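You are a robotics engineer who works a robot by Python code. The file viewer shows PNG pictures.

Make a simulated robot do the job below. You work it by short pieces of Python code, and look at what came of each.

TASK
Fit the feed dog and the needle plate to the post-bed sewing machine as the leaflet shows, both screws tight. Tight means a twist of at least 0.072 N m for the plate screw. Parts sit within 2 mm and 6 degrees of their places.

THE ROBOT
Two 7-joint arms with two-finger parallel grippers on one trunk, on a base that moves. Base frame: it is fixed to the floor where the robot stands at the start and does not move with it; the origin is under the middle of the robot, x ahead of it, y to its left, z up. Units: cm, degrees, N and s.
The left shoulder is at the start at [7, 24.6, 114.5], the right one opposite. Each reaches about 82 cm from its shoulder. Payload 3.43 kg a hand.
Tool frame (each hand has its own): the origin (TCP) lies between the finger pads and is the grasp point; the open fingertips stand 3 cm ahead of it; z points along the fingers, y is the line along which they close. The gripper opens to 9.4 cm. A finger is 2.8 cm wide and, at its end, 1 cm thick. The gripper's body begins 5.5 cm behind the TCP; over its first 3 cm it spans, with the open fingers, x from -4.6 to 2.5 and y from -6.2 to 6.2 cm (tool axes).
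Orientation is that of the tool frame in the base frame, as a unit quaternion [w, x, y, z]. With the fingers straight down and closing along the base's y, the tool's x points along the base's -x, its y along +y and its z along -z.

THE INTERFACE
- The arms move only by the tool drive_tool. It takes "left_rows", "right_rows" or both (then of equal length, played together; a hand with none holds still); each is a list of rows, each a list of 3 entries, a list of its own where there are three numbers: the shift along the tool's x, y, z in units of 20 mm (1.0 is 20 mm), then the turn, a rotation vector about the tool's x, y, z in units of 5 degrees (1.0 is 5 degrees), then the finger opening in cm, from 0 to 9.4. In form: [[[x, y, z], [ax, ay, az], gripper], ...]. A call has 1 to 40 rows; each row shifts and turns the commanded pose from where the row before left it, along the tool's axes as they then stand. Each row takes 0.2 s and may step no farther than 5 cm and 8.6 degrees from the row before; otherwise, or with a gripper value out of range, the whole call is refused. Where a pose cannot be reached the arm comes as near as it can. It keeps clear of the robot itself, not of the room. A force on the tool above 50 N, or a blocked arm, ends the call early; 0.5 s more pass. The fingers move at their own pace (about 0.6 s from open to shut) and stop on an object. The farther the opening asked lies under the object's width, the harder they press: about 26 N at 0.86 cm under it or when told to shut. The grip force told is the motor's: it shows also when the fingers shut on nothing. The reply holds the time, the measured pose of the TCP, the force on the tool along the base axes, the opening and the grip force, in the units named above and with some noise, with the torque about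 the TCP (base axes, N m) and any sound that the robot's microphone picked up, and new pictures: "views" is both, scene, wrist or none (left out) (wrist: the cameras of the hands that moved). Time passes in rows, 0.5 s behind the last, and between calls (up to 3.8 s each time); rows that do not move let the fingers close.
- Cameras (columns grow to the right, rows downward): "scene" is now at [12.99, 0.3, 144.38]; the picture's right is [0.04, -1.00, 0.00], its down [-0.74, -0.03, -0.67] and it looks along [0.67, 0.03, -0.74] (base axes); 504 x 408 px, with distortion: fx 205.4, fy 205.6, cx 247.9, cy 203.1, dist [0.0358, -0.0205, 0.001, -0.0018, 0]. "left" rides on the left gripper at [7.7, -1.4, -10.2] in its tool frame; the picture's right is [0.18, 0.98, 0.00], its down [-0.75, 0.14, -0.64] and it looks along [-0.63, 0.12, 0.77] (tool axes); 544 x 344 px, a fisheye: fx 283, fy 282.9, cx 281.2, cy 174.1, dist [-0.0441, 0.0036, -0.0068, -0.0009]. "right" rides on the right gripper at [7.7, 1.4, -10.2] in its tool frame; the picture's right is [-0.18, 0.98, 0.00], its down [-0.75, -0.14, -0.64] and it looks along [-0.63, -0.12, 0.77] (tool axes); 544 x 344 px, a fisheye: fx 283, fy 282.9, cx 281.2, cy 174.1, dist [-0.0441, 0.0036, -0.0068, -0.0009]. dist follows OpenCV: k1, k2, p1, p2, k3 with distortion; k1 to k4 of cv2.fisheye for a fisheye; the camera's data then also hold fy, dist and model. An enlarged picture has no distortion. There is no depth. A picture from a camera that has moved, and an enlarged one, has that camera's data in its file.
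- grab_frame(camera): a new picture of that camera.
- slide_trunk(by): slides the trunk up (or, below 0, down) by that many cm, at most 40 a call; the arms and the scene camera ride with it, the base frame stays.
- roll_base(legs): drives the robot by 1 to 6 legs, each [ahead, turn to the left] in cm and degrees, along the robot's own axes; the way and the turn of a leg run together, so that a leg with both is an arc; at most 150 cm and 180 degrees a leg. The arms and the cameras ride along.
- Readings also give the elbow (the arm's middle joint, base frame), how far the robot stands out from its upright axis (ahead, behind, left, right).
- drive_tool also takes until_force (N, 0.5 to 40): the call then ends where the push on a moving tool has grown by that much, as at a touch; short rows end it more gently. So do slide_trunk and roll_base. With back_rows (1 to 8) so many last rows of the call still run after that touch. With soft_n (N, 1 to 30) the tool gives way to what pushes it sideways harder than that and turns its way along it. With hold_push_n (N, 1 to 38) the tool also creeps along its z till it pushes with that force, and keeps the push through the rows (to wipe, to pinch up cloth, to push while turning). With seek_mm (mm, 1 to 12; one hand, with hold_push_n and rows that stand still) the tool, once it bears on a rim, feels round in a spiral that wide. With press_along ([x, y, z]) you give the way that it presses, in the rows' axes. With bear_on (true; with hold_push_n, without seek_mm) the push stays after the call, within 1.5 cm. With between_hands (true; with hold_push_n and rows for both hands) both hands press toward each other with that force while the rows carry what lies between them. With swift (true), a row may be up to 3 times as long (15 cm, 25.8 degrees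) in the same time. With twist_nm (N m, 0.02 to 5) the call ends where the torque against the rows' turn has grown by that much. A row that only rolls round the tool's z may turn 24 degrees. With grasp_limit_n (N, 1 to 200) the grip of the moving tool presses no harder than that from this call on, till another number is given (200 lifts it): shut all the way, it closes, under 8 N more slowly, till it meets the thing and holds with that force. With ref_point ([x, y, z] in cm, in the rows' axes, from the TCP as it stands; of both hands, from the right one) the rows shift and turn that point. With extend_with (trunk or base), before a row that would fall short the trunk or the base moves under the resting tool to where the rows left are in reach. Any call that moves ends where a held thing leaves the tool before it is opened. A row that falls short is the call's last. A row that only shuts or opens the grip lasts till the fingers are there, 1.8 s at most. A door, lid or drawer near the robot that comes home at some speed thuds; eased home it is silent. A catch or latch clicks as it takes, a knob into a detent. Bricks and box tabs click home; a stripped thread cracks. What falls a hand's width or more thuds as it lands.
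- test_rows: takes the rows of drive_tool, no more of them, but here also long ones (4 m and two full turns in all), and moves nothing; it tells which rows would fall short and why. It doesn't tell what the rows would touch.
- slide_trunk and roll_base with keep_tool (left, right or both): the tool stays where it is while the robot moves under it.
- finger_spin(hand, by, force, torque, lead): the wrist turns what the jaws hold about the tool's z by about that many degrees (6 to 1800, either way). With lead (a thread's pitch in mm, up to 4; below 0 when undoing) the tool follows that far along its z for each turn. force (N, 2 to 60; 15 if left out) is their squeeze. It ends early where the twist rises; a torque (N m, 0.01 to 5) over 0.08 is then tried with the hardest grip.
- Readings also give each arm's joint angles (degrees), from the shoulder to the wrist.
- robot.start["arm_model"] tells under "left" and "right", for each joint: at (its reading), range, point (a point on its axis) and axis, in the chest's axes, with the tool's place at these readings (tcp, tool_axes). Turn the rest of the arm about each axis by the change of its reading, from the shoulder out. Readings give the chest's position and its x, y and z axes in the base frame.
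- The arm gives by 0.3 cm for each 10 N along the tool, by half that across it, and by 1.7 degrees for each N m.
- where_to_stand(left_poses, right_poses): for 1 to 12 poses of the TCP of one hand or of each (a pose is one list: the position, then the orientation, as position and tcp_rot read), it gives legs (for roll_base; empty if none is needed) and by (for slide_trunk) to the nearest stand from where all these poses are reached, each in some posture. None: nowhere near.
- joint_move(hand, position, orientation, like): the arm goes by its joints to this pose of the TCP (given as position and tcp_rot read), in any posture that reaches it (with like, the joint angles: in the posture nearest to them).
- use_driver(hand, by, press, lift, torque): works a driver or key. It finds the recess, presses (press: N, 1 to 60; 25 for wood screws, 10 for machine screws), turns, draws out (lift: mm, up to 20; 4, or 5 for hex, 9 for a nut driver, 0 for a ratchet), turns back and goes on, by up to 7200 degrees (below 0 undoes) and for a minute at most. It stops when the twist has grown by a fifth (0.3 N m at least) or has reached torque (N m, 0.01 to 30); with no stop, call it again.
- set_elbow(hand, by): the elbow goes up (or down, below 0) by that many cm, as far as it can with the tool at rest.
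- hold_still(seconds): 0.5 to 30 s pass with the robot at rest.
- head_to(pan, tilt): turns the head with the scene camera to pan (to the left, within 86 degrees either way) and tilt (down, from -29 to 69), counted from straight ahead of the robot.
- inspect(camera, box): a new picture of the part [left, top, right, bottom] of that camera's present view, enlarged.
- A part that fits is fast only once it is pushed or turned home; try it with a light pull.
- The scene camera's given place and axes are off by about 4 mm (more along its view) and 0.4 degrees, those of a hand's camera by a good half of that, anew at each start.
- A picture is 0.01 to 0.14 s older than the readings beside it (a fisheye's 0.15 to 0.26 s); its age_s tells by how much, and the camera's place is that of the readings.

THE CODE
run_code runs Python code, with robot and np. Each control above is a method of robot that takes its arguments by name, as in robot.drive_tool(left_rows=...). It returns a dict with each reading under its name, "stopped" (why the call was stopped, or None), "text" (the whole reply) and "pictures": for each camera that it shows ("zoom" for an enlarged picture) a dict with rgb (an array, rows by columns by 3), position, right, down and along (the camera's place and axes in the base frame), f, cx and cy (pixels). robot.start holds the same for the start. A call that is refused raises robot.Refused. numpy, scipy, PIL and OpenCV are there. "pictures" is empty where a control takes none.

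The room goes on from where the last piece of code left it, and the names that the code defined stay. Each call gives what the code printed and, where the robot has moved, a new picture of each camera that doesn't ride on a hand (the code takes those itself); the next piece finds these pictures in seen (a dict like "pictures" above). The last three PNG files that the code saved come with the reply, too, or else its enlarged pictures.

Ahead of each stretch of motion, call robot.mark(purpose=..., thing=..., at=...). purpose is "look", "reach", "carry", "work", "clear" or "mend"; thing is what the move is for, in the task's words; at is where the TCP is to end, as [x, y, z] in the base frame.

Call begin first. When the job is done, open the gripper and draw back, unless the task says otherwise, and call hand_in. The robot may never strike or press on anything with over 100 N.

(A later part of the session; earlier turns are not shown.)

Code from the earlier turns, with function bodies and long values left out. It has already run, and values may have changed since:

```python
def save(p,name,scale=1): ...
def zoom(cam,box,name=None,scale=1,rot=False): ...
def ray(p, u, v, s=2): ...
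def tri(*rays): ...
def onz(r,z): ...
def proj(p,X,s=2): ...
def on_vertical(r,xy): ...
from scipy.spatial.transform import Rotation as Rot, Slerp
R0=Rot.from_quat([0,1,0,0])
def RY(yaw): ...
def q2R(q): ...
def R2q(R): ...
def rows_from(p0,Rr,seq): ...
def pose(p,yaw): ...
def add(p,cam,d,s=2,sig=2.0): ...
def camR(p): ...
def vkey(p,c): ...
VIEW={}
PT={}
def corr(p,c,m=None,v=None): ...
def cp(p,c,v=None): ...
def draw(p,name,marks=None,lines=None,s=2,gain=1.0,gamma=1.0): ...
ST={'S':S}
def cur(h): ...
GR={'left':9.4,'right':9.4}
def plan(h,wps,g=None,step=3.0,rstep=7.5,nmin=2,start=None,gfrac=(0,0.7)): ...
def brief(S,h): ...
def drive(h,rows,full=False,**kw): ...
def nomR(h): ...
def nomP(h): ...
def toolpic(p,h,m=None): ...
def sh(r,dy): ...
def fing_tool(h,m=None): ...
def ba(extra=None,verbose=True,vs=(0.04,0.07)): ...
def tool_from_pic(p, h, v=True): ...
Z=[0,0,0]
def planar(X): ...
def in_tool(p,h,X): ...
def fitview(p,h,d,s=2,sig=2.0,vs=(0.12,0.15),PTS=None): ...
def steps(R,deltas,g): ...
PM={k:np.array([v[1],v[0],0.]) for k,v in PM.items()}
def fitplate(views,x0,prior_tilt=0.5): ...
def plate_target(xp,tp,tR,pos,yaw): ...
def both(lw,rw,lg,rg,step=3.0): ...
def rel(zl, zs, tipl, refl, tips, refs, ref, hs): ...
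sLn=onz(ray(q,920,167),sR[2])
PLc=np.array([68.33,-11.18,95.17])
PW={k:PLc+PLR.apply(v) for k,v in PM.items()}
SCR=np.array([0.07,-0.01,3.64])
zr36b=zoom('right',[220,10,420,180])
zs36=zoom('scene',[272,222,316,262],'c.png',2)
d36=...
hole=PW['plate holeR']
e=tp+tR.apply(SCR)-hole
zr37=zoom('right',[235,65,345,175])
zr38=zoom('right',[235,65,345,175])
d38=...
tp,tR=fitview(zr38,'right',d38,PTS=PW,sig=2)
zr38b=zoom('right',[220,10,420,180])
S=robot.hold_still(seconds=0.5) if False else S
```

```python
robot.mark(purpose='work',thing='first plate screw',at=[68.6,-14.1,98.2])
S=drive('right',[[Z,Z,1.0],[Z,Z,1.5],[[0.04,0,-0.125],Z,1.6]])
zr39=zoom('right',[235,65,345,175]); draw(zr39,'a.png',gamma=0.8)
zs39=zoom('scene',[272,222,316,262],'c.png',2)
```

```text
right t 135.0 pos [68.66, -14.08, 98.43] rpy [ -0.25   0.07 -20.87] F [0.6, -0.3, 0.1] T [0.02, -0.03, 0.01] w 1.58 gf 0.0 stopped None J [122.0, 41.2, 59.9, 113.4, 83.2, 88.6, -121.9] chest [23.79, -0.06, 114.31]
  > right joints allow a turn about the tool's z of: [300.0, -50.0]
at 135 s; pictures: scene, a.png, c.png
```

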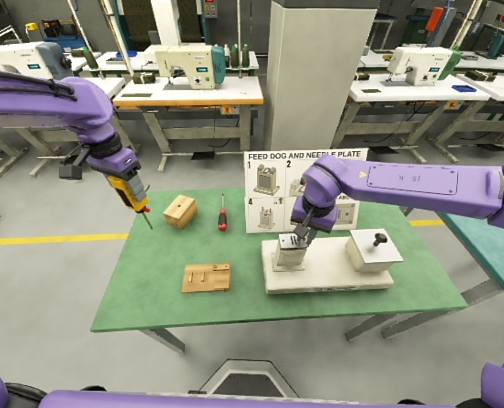

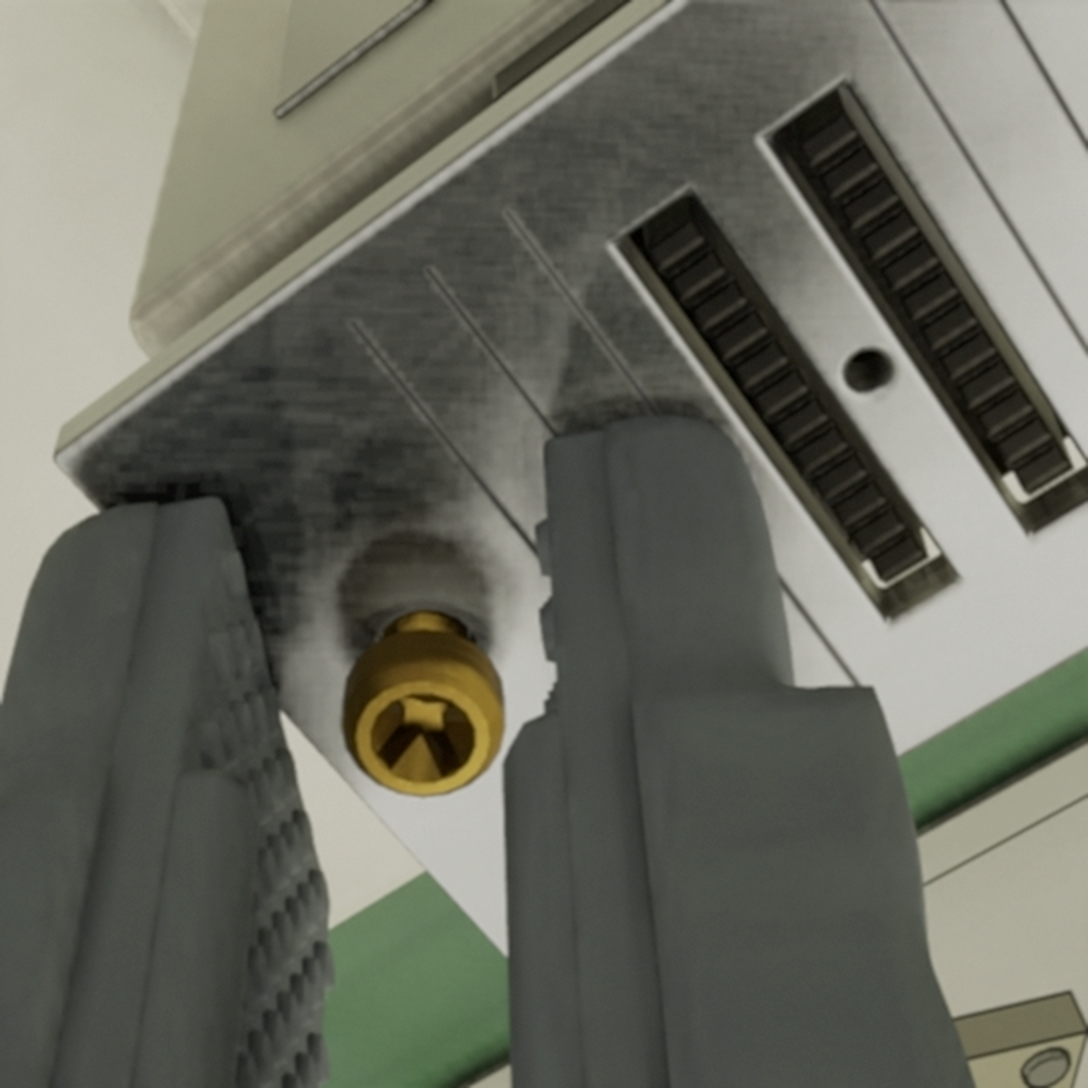

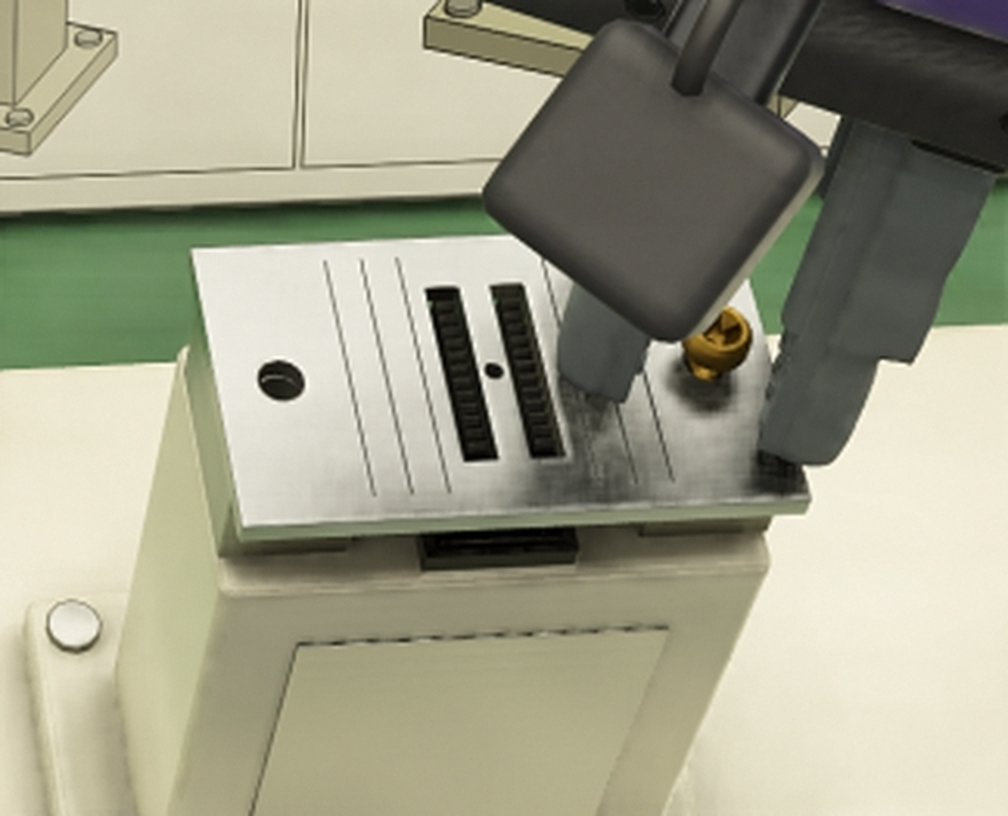

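```python
print(onz(ray(toolpic(zr39,'right'),422,738),2.43))
S=robot.finger_spin(hand='right',by=360,force=8,lead=0.8); ST['S']=S; GR['right']=S['right_width']
print([l for l in S['text'].split('\n') if not l.startswith(('left_','chest','head','stands','robot x','trunk'))]); brief(S,'right')
zr40=zoom('right',[235,65,345,175]); draw(zr40,'a.png',gamma=0.8)
zs40=zoom('scene',[272,222,316,262],'c.png',2)
```

```text
[-0.075 -0.066  2.43 ]
['t: 152.6', 'right_position: [68.85, -14.09, 98.27]', 'right_tcp_rot: [0.002, 0.983, -0.185, 0.001]', 'right_contact_force: [0.8, -1.0, -0.2]', 'right_mean force: [-0.46, -0.09, -0.37]', 'right_ft_torque: [-0.02, -0.01, 0.0]', 'right_width: 1.63', 'right_grip_force: 0.1', 'right_joint angles: [118.5, 42.6, 63.6, 113.6, 79.5, 91.5, 58.3]', 'right_elbow: [51.46, -42.76, 124.37]', 'fingers rolled: 360.0', 'strokes: 3']
right t 152.6 pos [68.85, -14.09, 98.27] rpy [  0.2    0.15 158.68] F [0.8, -1.0, -0.2] T [-0.02, -0.01, 0.0] w 1.63 gf 0.1 stopped None J [118.5, 42.6, 63.6, 113.6, 79.5, 91.5, 58.3] chest [23.81, -0.06, 114.31]
at 153 s; pictures: scene, a.png, c.png
```

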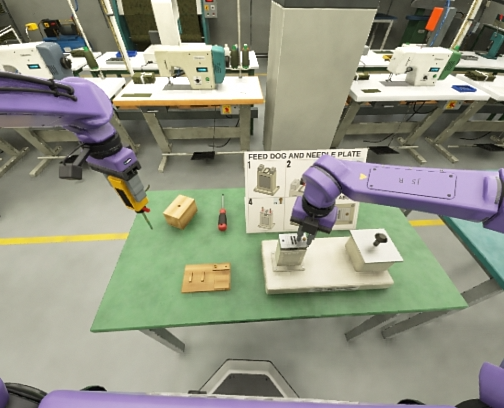

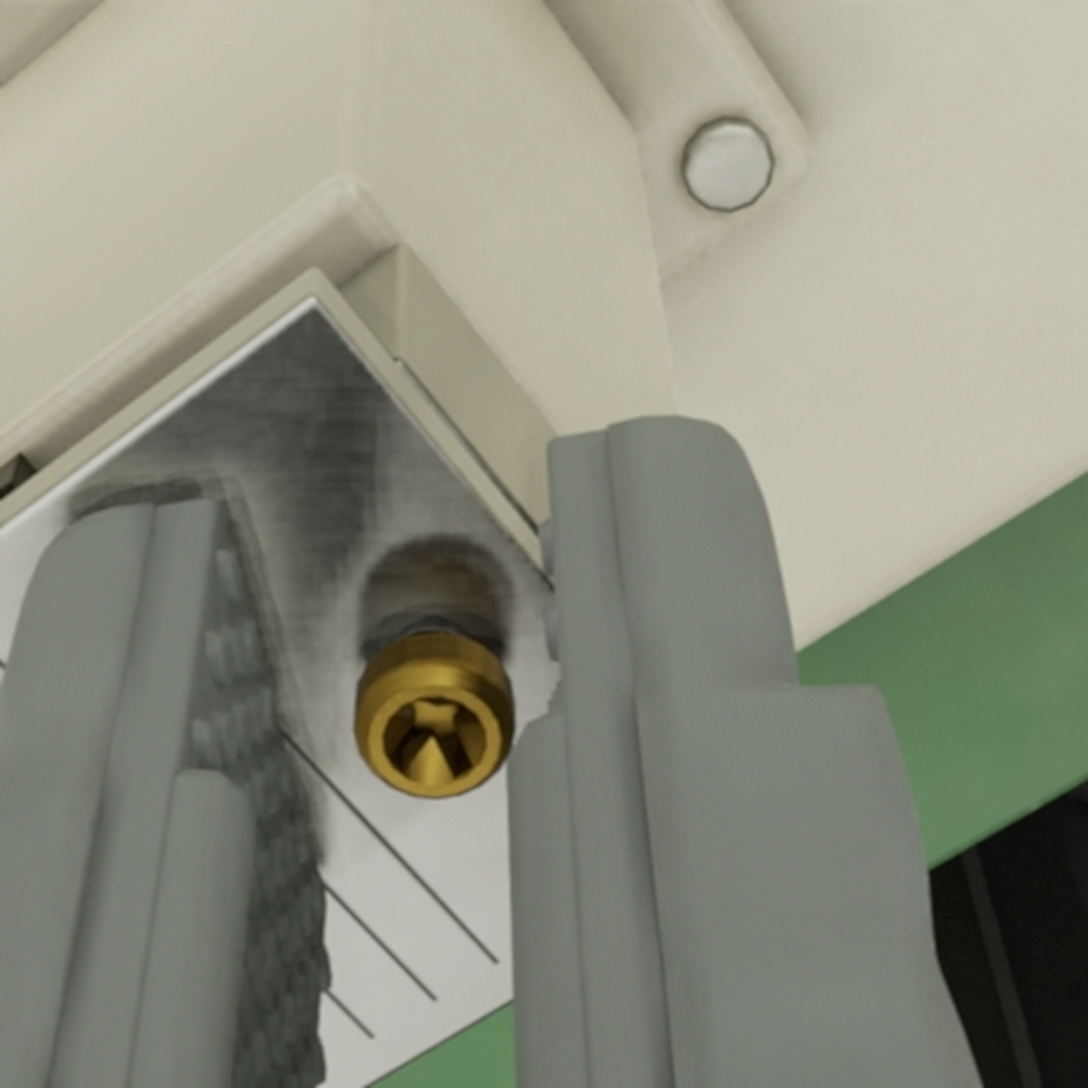

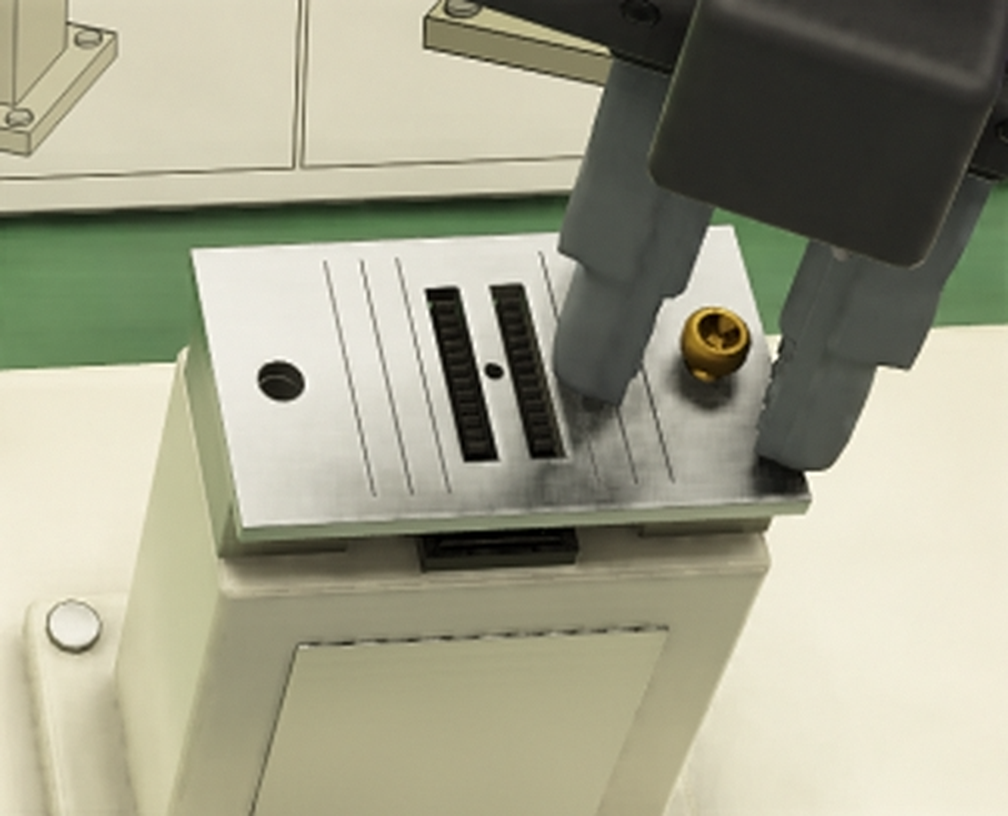

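```python
Rs2=RY(158.7)
tp,tR=cur('right')
rows=plan('right',[((68.8,-14.0,100.3),Rs2),((68.4,-8,102.5),Rs2),((67.4,5,98.5),Rs2),((sLn[0],sLn[1]+0.03,85.6),Rs2)],g=1.9,step=3.0,gfrac=(0.1,0.3))
t=robot.test_rows(right_rows=rows)['text']; print(len(rows),t)
if t.startswith('every'):
    robot.mark(purpose='reach',thing='second plate screw',at=[66.9,11.9,82.9])
    S=drive('right',rows)
    zr41=zoom('right',[225,70,345,180]); draw(zr41,'a.png',gamma=0.8)
    zs41=zoom('scene',[200,248,238,286],'c.png',2)
    print(tool_from_pic(zr41,'right',v=False)[0])
```

```text
14 every row is in reach
right t 156.1 pos [66.62, 12.06, 85.47] rpy [  0.13  -0.09 159.13] F [-0.1, 0.9, 0.2] T [0.0, 0.01, 0.02] w 1.83 gf 0.0 stopped None J [96.3, -6.5, 67.4, 78.8, 78.2, 81.2, 79.6] chest [23.8, -0.05, 114.31]
  > right joints allow a turn about the tool's z of: [90.0, -250.0]
[66.531 12.06  85.514]
at 156 s; pictures: scene, a.png, c.png
```

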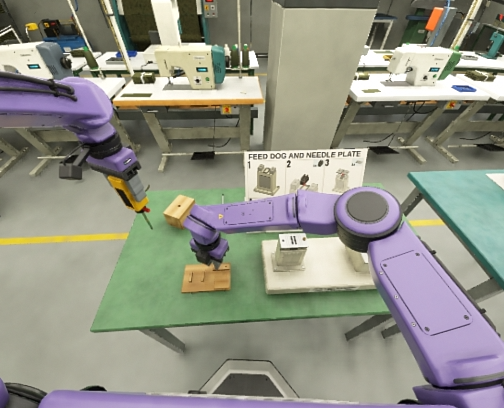

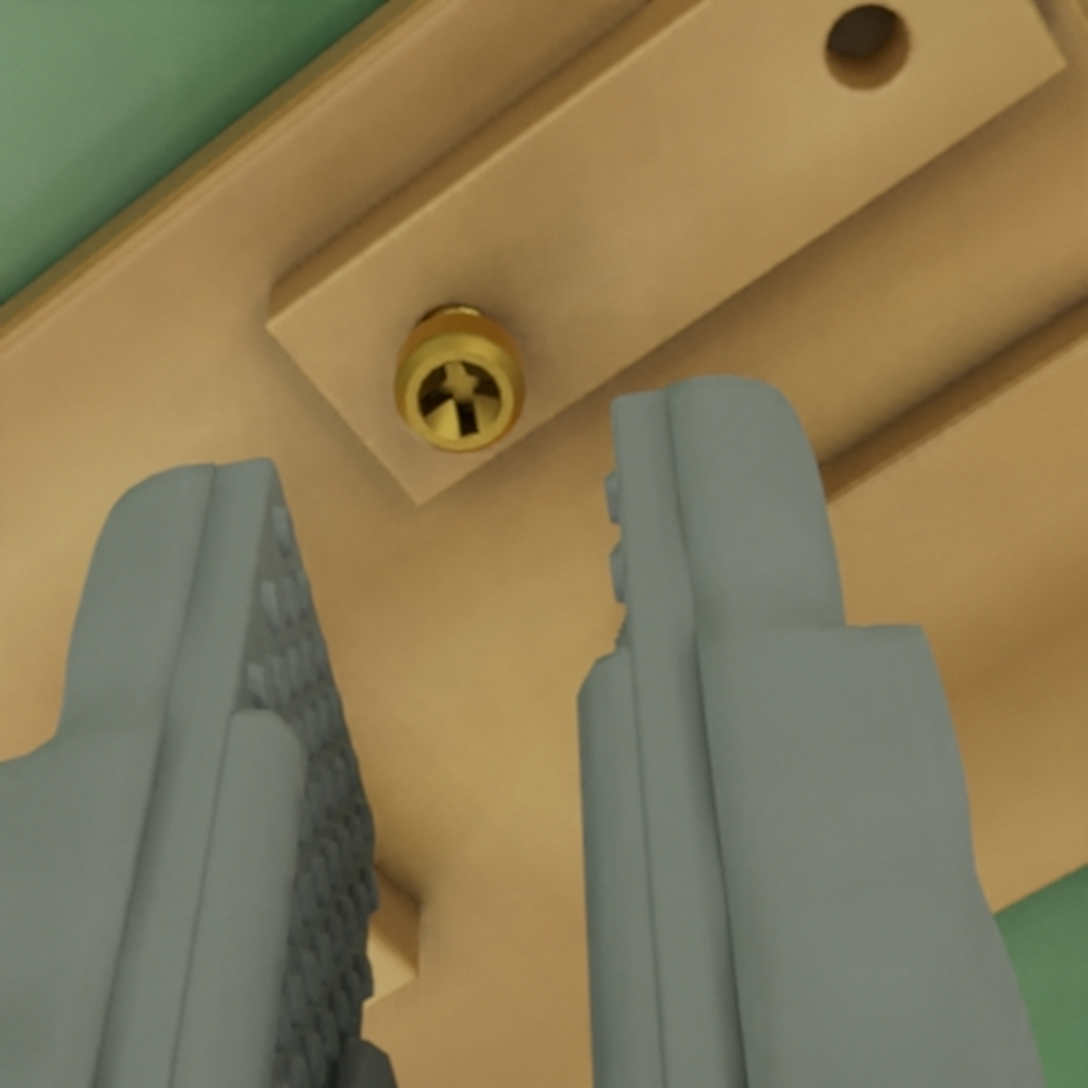

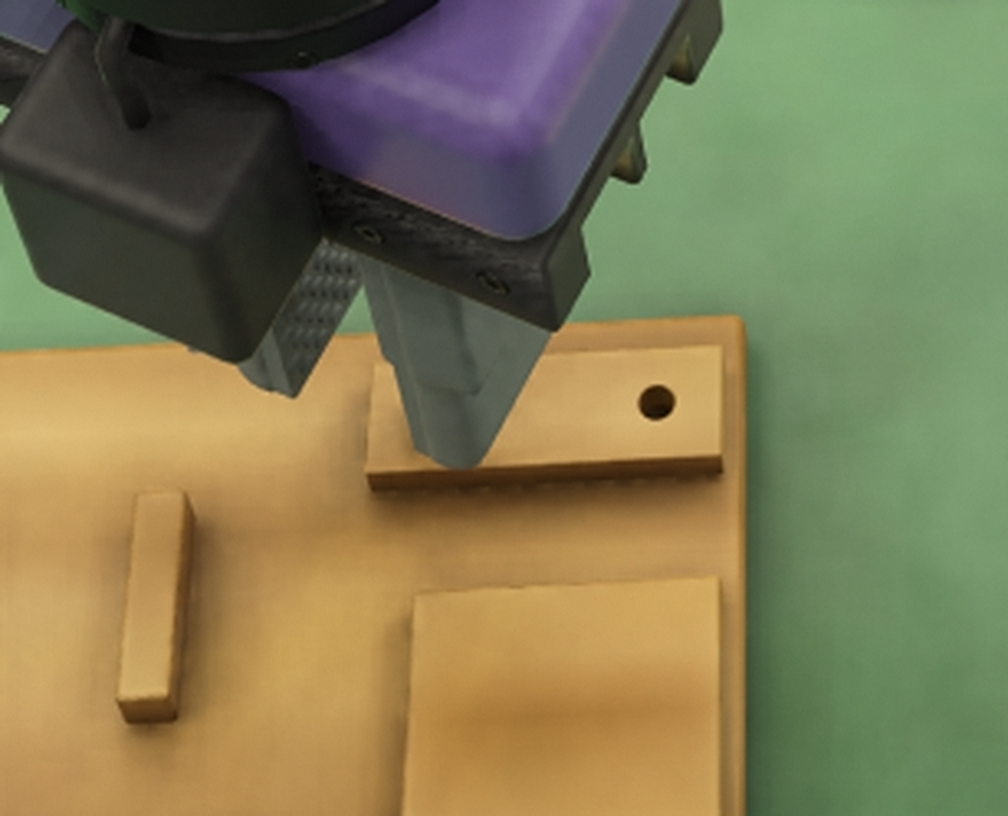

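```python
hz=85.5-80.44
hp=onz(ray(toolpic(zr41,'right'),460,400),hz); print(hp, np.linalg.norm(onz(ray(toolpic(zr41,'right'),394,385),hz+.15)-onz(ray(toolpic(zr41,'right'),525,383),hz+.15)))
d=hp-np.array([0.0,-0.03,2.38]); print(d)
tp,tR=cur('right')
rows=plan('right',[(tp+tR.apply(d*np.array([0.85,0.85,1])),tR)],g=1.5,step=1.0,start=(tp,tR))
S=drive('right',rows)
zr42=zoom('right',[235,85,335,175]); draw(zr42,'a.png',gamma=0.8)
print(tool_from_pic(zr42,'right',v=False)[0])
```

```text
[ 0.462 -0.11   5.06 ] 0.8872938898611612
[ 0.462 -0.08   2.68 ]
right t 157.5 pos [67.04, 11.85, 82.92] rpy [  0.     0.   159.13] F [-0.3, -0.8, 1.0] T [-0.01, 0.0, -0.02] w 1.53 gf 0.1 stopped None J [93.1, -7.4, 65.6, 76.2, 77.1, 79.0, 79.4] chest [23.81, -0.04, 114.31]
  > right joints allow a turn about the tool's z of: [90.0, -250.0]
[67.045 11.924 82.756]
at 157 s; pictures: scene, a.png
```

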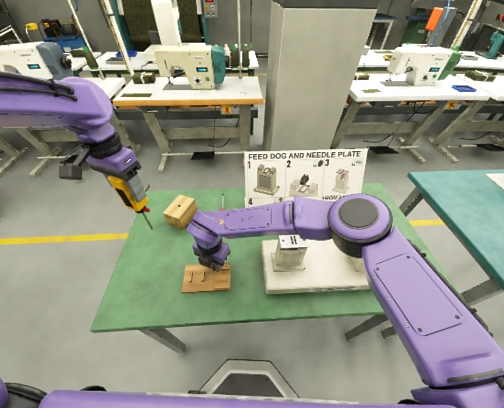

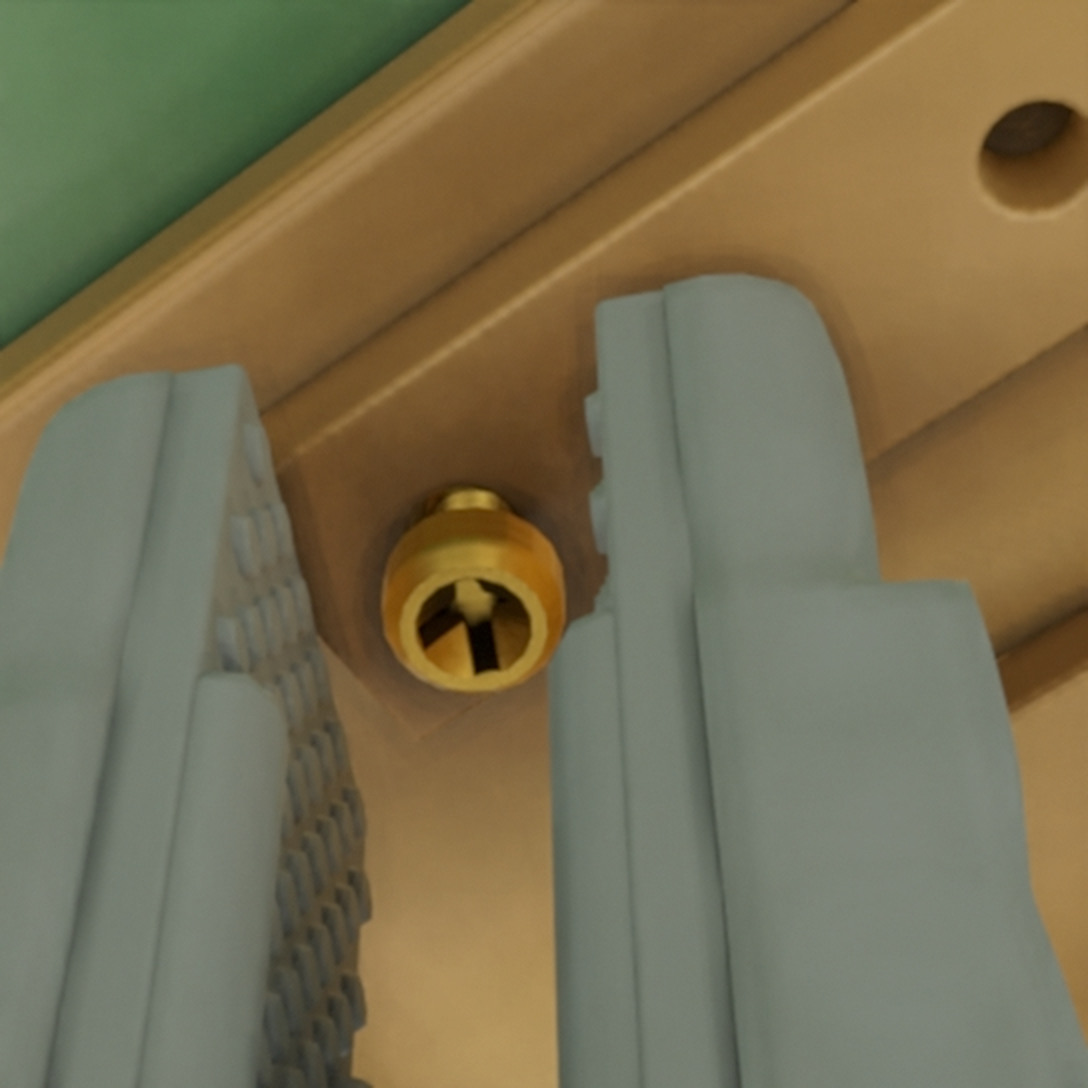

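```python
print(onz(ray(toolpic(zr42,'right'),474,628),2.39))
S=drive('right',[[Z,Z,0.8],[Z,Z,0.3],[Z,Z,0.3]])
zr43=zoom('right',[235,85,335,175]); draw(zr43,'b.png',gamma=0.8)
if 0.6<S['right_width']<1.1:
    hL=PW['plate holeL']; tp,tR=cur('right')
    rows=steps(tR,[[0,0,0.25],[0,0,0.55],[0,0,1.0]],0.3)
    rows+=plan('right',[((67.1,11.3,90),Rs2),((67.4,6.5,99.5),Rs2),((67.8,-2.5,102),Rs2),((hL[0],hL[1]+0.1,100.1),Rs2)],step=3.0,start=(tp+[0,0,1.8],tR))
    t=robot.test_rows(right_rows=rows)['text']; print(len(rows),t)
    if t.startswith('every'):
        robot.mark(purpose='carry',thing='second plate screw',at=[68.1,-8.3,98.3])
        S=drive('right',rows)
        zr44=zoom('right',[235,65,345,175]); draw(zr44,'a.png',gamma=0.8)
        zr44b=zoom('right',[220,10,420,180]); draw(zr44b,'b.png',gamma=0.8)
        zs44=zoom('scene',[272,222,316,262],'c.png',2)
```

```text
[ 0.001 -0.006  2.39 ]
right t 158.7 pos [67.04, 11.85, 82.91] rpy [  0.13  -0.09 159.13] F [-0.4, -0.2, -0.1] T [0.04, 0.0, -0.02] w 0.81 gf 16.7 stopped None J [93.0, -7.4, 65.6, 76.1, 77.1, 79.0, 79.4] chest [23.8, -0.04, 114.31]
  > right joints allow a turn about the tool's z of: [90.0, -250.0]
15 every row is in reach
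right t 162.2 pos [67.7, -8.24, 100.07] rpy [ -0.18   0.32 158.57] F [-0.1, 0.3, 0.7] T [-0.01, 0.02, 0.01] w 0.81 gf 16.8 stopped None J [117.7, 33.6, 68.6, 110.6, 81.9, 92.5, 64.4] chest [23.81, -0.06, 114.31]
  > right joints allow a turn about the tool's z of: [110.0, -230.0]
at 162 s; pictures: scene, a.png, b.png, c.png
```

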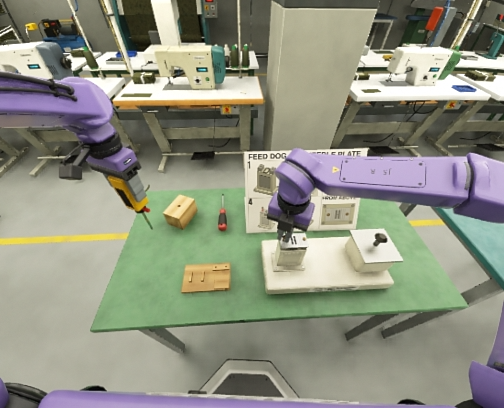

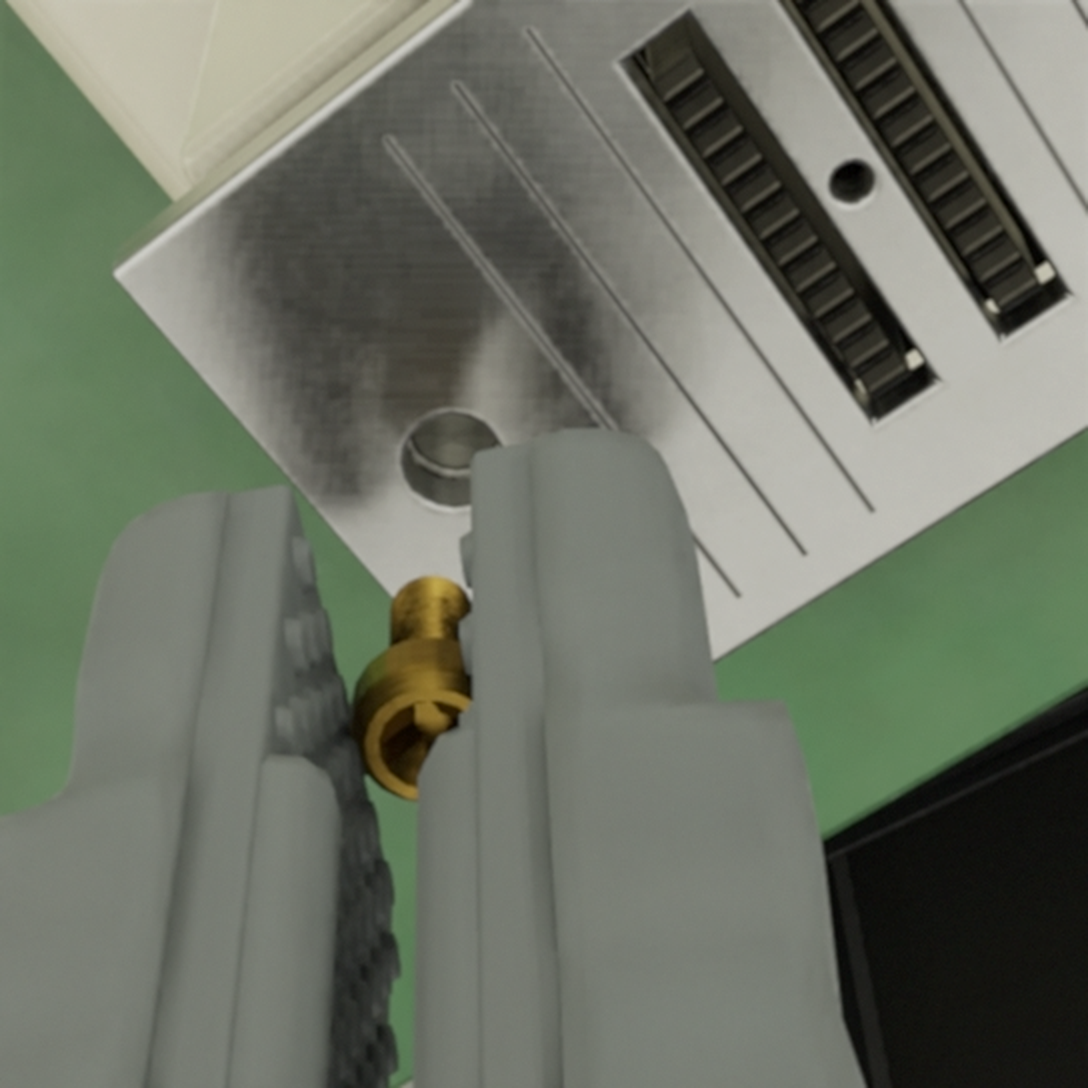

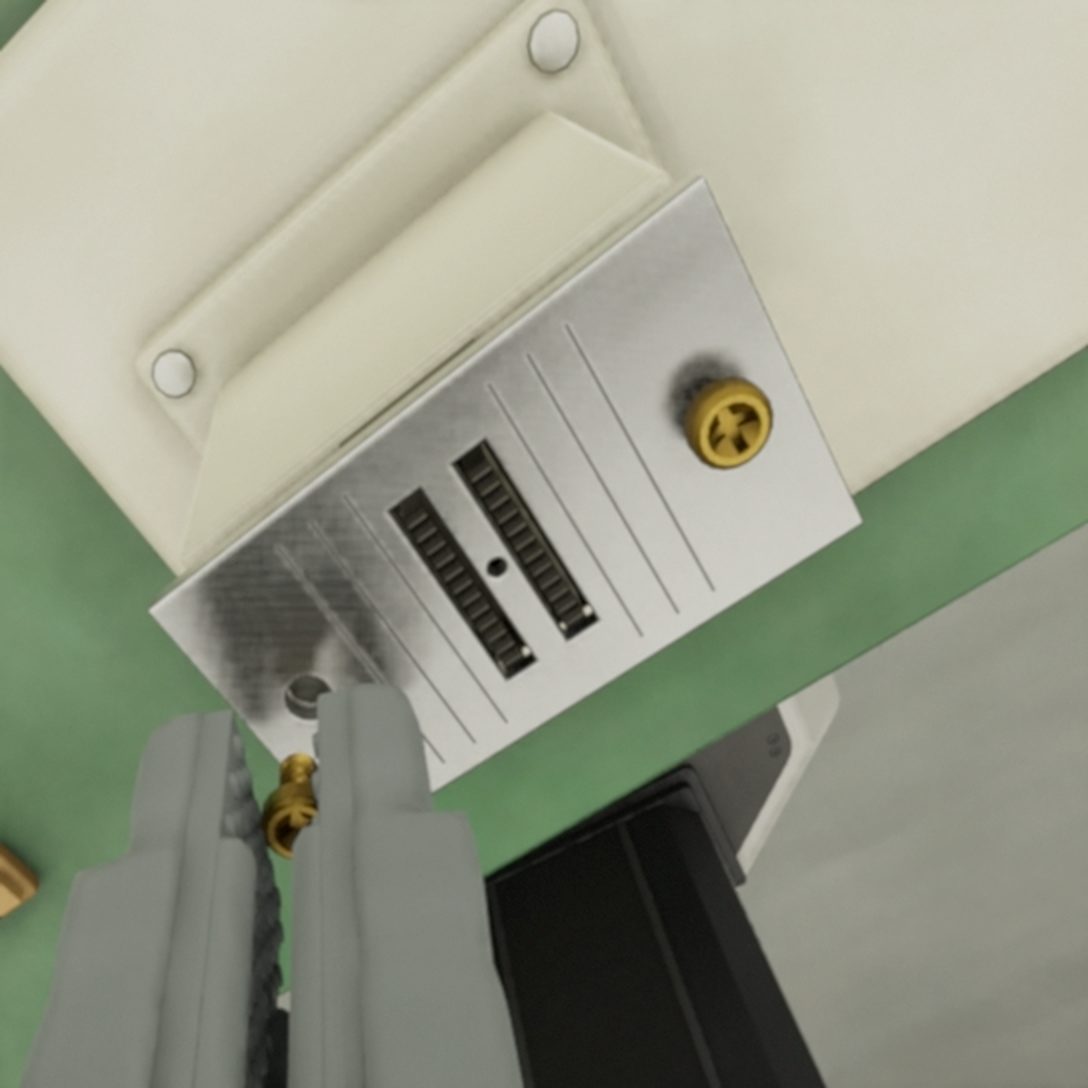

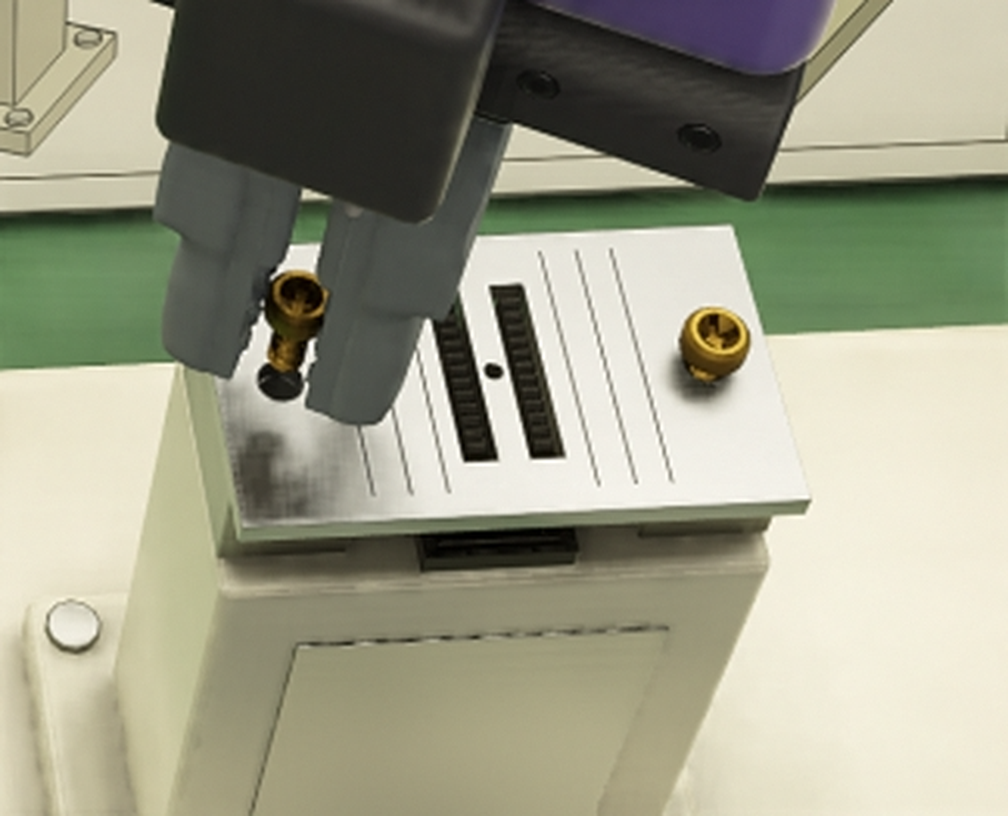

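```python
PLc=np.array([68.355,-11.16,95.17]); PLR=Rot.from_euler('z',5.25,degrees=True)
PW={k:PLc+PLR.apply(v) for k,v in PM.items()}
d44={'plate holeL':(309,697),'plate farL':(148,610),'plate farR':(704,178),'plate nearR':(862,521),'plate needle':(497,567),'slotL nearL':(507,680),'slotL nearR':(538,660),'slotR nearL':(568,640),'slotR nearR':(600,621)}
tp,tR=fitview(zr44b,'right',d44,PTS=PW,sig=1.5); print(tp,(tR*R0.inv()).as_euler('xyz',degrees=True))
fitview(zs44,'scene',{'plate holeL':(281,380),'plate nearR':(811,498),'plate nearL':(240,527),'plate farR':(733,225),'plate needle':(494,371)},PTS=PW)
qr=cp(zr44,'right'); qs=cp(zs44,'scene'); hole=PW['plate holeL']
X,res=tri(ray(qr,432,611),ray(qs,285,359)); print('tip',X-hole,res,tR.inv().apply(X-tp))
Hh,res=tri(ray(qr,427,742),ray(qs,297,291)); print('head',Hh-hole,res,tR.inv().apply(Hh-tp))
H1,res=tri(ray(cp(zr44b,'right'),734,427),ray(qs,718,329)); print('screw1 head',H1,H1-PW['plate holeR'],res)
e=X-hole
rows=plan('right',[(tp+np.array([-0.85*e[0],-0.85*e[1],0.25-e[2]]),tR)],step=0.5,start=(tp,tR))
S=drive('right',rows)
zr45=zoom('right',[235,65,345,175]); draw(zr45,'a.png',gamma=0.8)
zs45=zoom('scene',[272,222,316,262],'c.png',2)
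```

```text
view [-0.296  0.188 -0.068 -0.104 -0.095 -0.025] res px [ 0.1  0.2  0.9 -0.5 -0.4 -1.5 -0.1  0.6 -0.3 -0.4 -0.1  0.9  0.3  0.5 -0.8  1.6  0.1 -0.7]
[ 67.865  -8.013 100.23 ] [ -0.249   0.221 158.58 ]
view [-0.002  0.003 -0.003  0.005 -0.024 -0.005] res px [-0.4  0.5  0.5  1.5  1.  -0.7 -0.7 -1.2 -0.4 -0.2]
tip [-0.344  0.223  1.16 ] [0.113, 0.113] [-0.115  0.09   3.9  ]
head [-0.292  0.236  2.691] [0.086, 0.086] [-0.066  0.052  2.369]
screw1 head [ 68.669 -14.088  95.895] [ 0.048 -0.035  0.725] [0.01, 0.01]
right t 163.4 pos [68.21, -8.44, 99.15] rpy [ -0.06   0.34 158.57] F [0.9, 0.3, -1.0] T [0.0, -0.01, 0.01] w 0.81 gf 16.0 stopped None J [116.7, 33.5, 67.9, 110.2, 81.3, 91.5, 64.5] chest [23.81, -0.05, 114.31]
  > right joints allow a turn about the tool's z of: [110.0, -230.0]
at 163 s; pictures: scene, a.png, c.png
```

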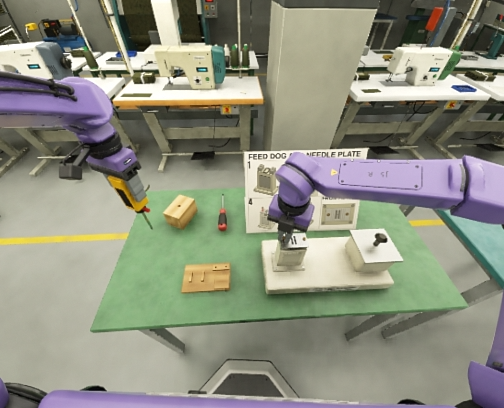

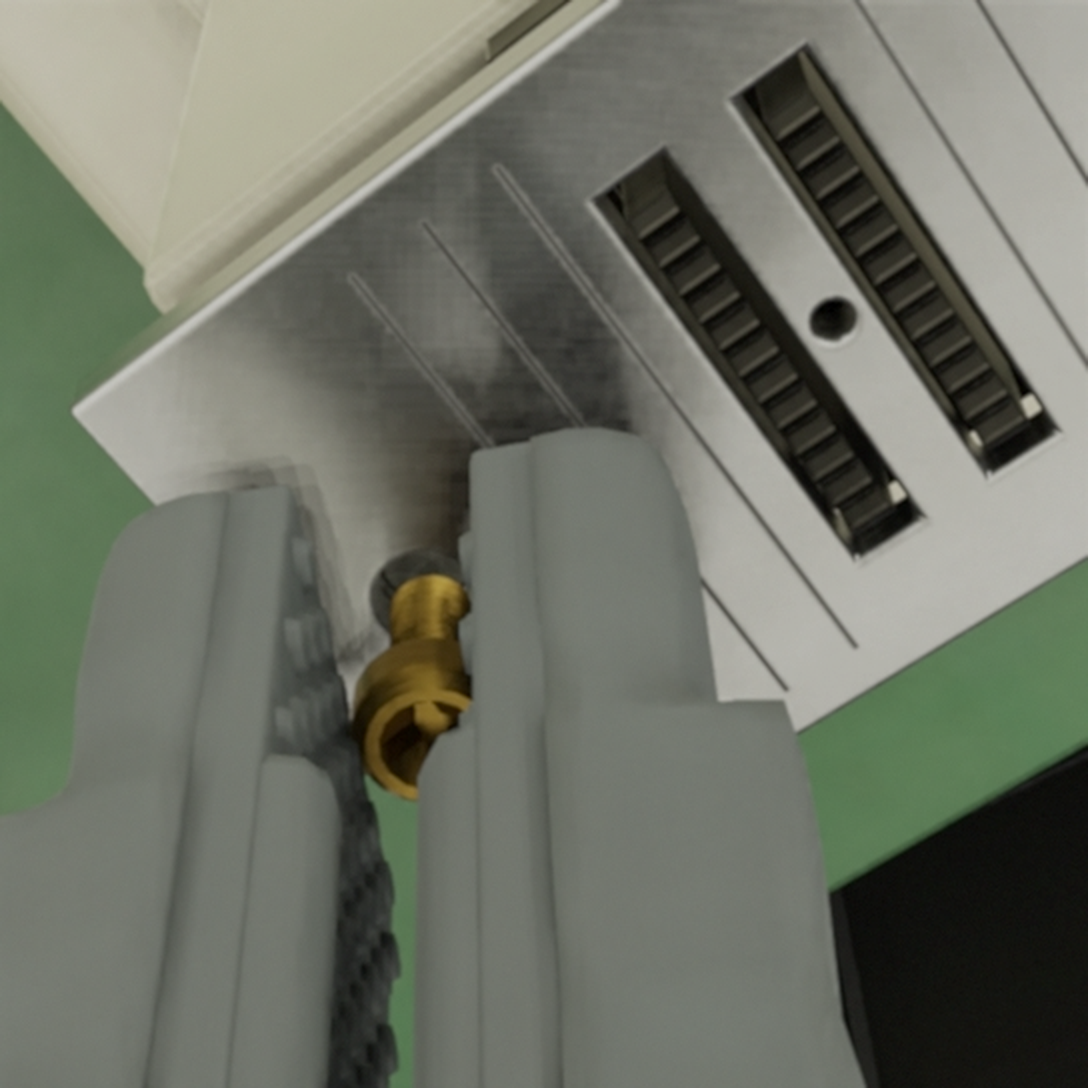

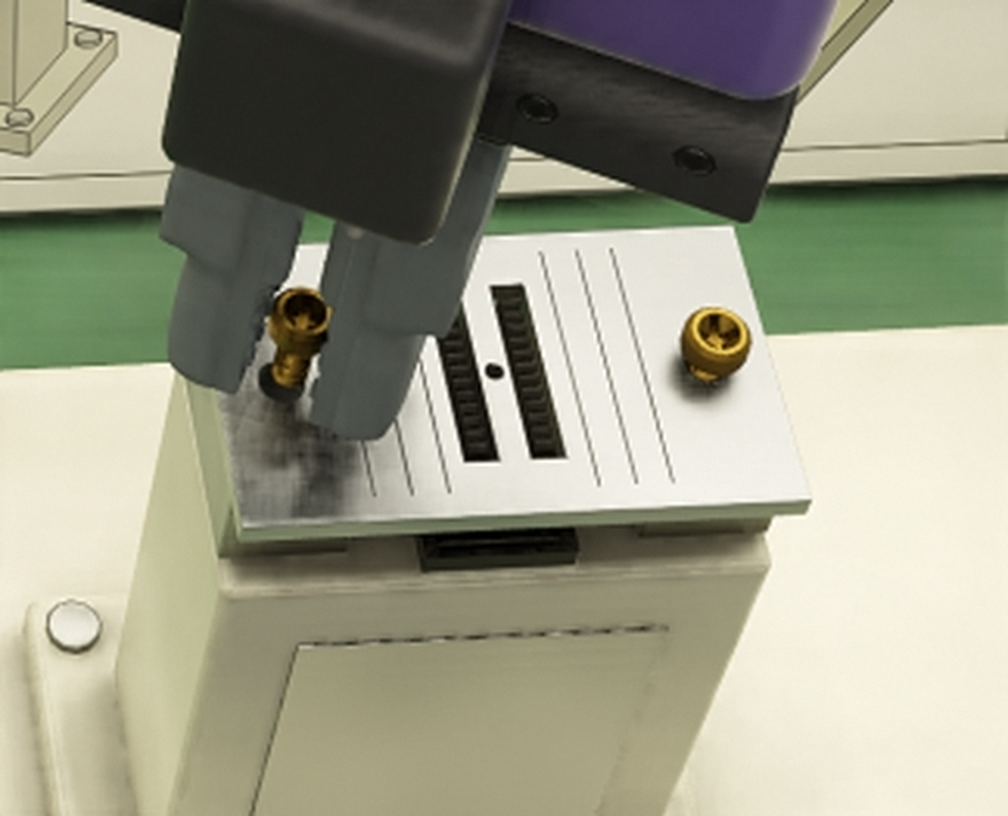

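```python
d45={'plate holeL':(424,598),'plate farL':(71,411),'plate needle':(833,319),'slotL nearL':(857,562),'slotL nearR':(930,519),'slotR nearL':(989,478),'slotR nearR':(1062,432),'slotL farL':(585,201),'slotR farL':(727,98)}
tp,tR=fitview(zr45,'right',d45,PTS=PW,sig=3)
qr=cp(zr45,'right'); qs=cp(zs45,'scene',v=VIEW[vkey(zs44,'scene')])
for h in (0.1,0.2,0.3): print(h,onz(ray(qr,432,611),95.17+h)-onz(ray(qr,424,598),95.17),onz(ray(qs,289,375),95.17+h)-onz(ray(qs,281,380),95.17))
print(tp,PT['holeL']-hole)
```

```text
view [-0.026  0.079 -0.187 -0.017 -0.102  0.07 ] res px [-1.6  0.1 -3.6  1.9  0.1  0.3  0.2  0.2 -4.1 -0.4  0.5  0.4 -0.5  0.7  5.6 -2.1  2.6 -0.8]
0.1 [-0.053 -0.024  0.1  ] [ 0.02  -0.096  0.1  ]
0.2 [-0.007 -0.055  0.2  ] [-0.043 -0.078  0.2  ]
0.3 [ 0.04  -0.085  0.3  ] [-0.106 -0.06   0.3  ]
[68.104 -8.362 99.168] [-0.013 -0.027 -0.371]
at 163 s; pictures: none, as the robot has not moved
```

```python
S=drive('right',steps(tR,[[0.0,0.03,-0.1]]+[[0,0,-0.11]]*4+[[0,0,-0.07]]*8,0.3),until_force=2.5)
zr46=zoom('right',[235,65,345,175]); draw(zr46,'a.png',gamma=0.8)
zs46=zoom('scene',[272,222,316,262],'c.png',2)
print(tool_from_pic(zr45,'right',v=False)[0],tool_from_pic(zr46,'right',v=False)[0])
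```

```text
right t 165.8 pos [68.07, -8.43, 98.41] rpy [ -0.06   0.34 158.57] F [-2.0, -0.3, 1.0] T [-0.01, 0.02, 0.01] w 0.81 gf 16.6 stopped stopped in row 9 (right hand): the force on the tool changed by as much as was asked; the commanded pose now lies on the row's line, as far along as the tool got J [115.9, 33.3, 67.6, 110.3, 80.8, 90.7, 65.2] chest [23.78, -0.06, 114.31]
  > right joints allow a turn about the tool's z of: [110.0, -230.0]
  > stopped in row 9 (right hand): the force on the tool changed by as much as was asked; the commanded pose now lies on the row's line, as far along as the tool got
[68.032 -8.373 98.972] [67.972 -8.293 98.364]
at 166 s; pictures: scene, a.png, c.png
```

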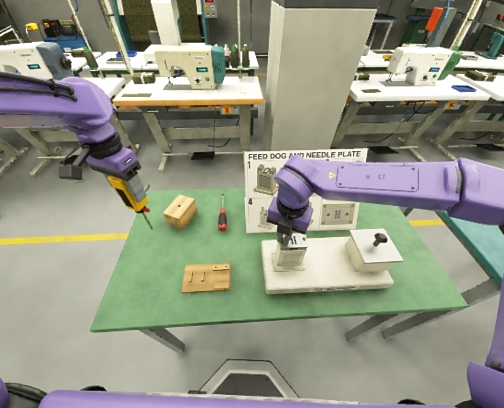

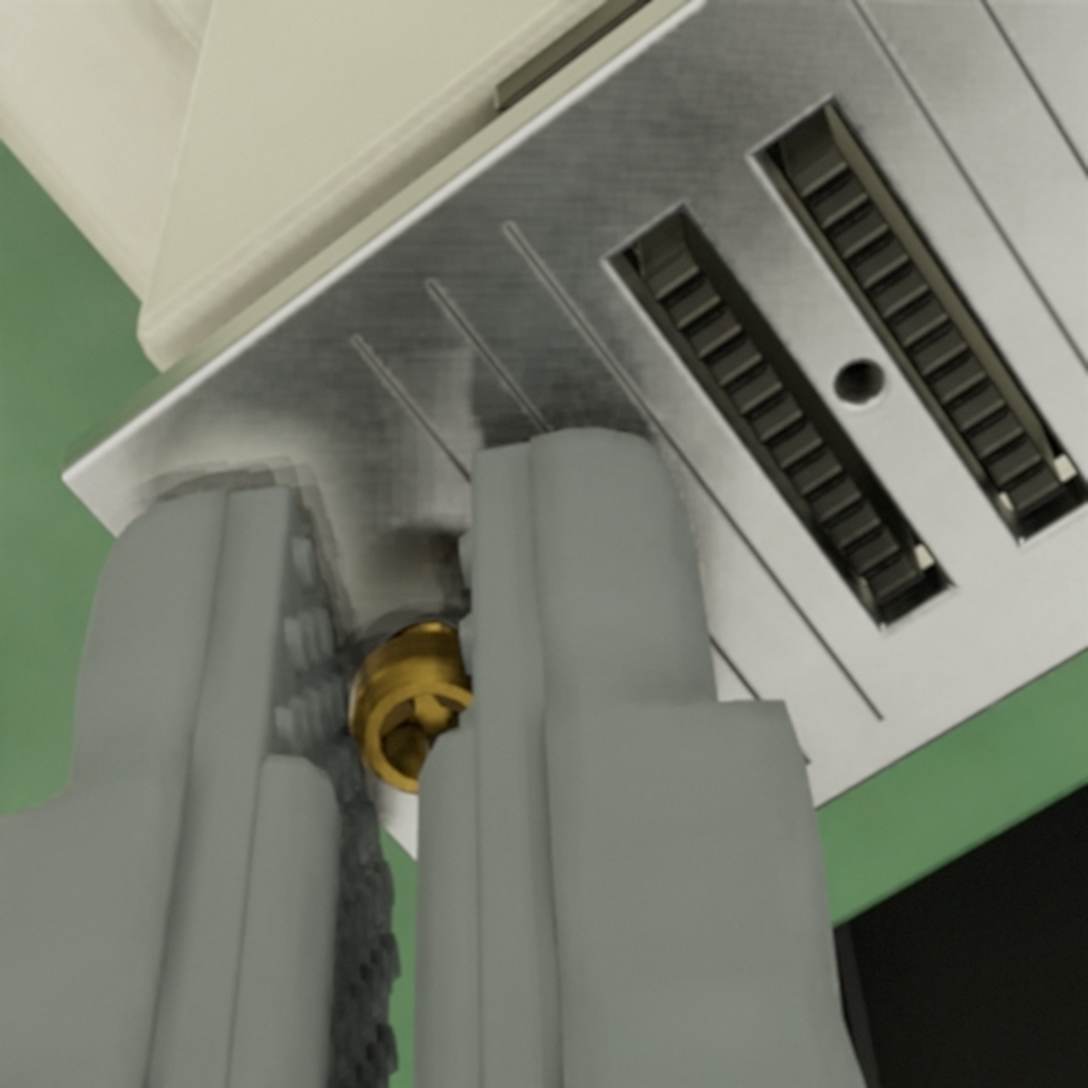

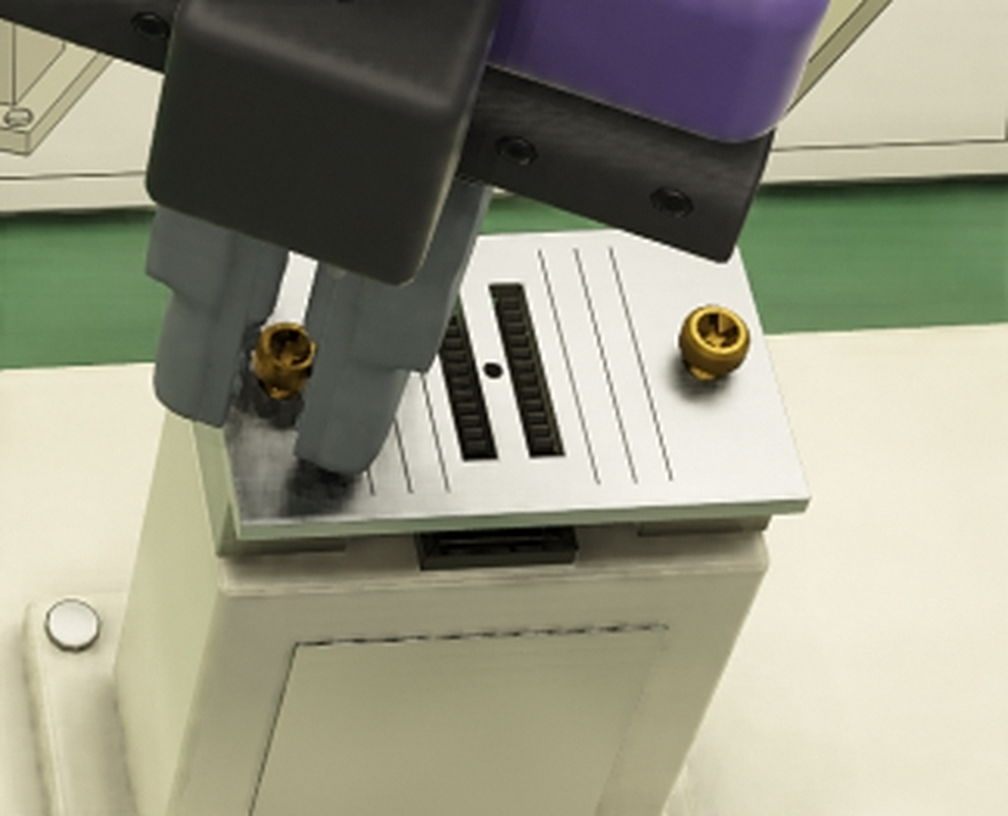

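```python
d46={'plate farL':(61,476),'plate needle':(860,382),'slotL nearL':(883,633),'slotL nearR':(958,587),'slotR nearL':(1021,546),'slotL farL':(602,259),'slotR farL':(747,155)}
tp,tR=fitview(zr46,'right',d46,PTS=PW,sig=3)
fitview(zs46,'scene',{'plate nearR':(810,497),'plate nearL':(239,526),'plate needle':(493,370)},PTS=PW)
Hh,res=tri(ray(cp(zr46,'right'),428,735),ray(cp(zs46,'scene'),286,345)); print('head',Hh-hole,res,tR.inv().apply(Hh-tp),tp)
print('hole in tool',tR.inv().apply(hole-tp))
```

```text
view [-0.033 -0.114 -0.084  0.059 -0.109  0.034] res px [-2.7  2.2 -1.3  0.6 -1.1 -1.3 -4.   0.2 -0.4 -0.   3.7 -0.6  5.  -1.4]
view [ 0.001 -0.004  0.012  0.008 -0.005  0.037] res px [ 0.   1.   0.8 -0.7 -0.9 -0.3]
head [ 0.037 -0.007  0.788] [0.017, 0.017] [-0.038 -0.041  2.39 ] [68.132 -8.326 98.349]
hole in tool [-0.08  -0.033  3.178]
at 166 s; pictures: none, as the robot has not moved
```

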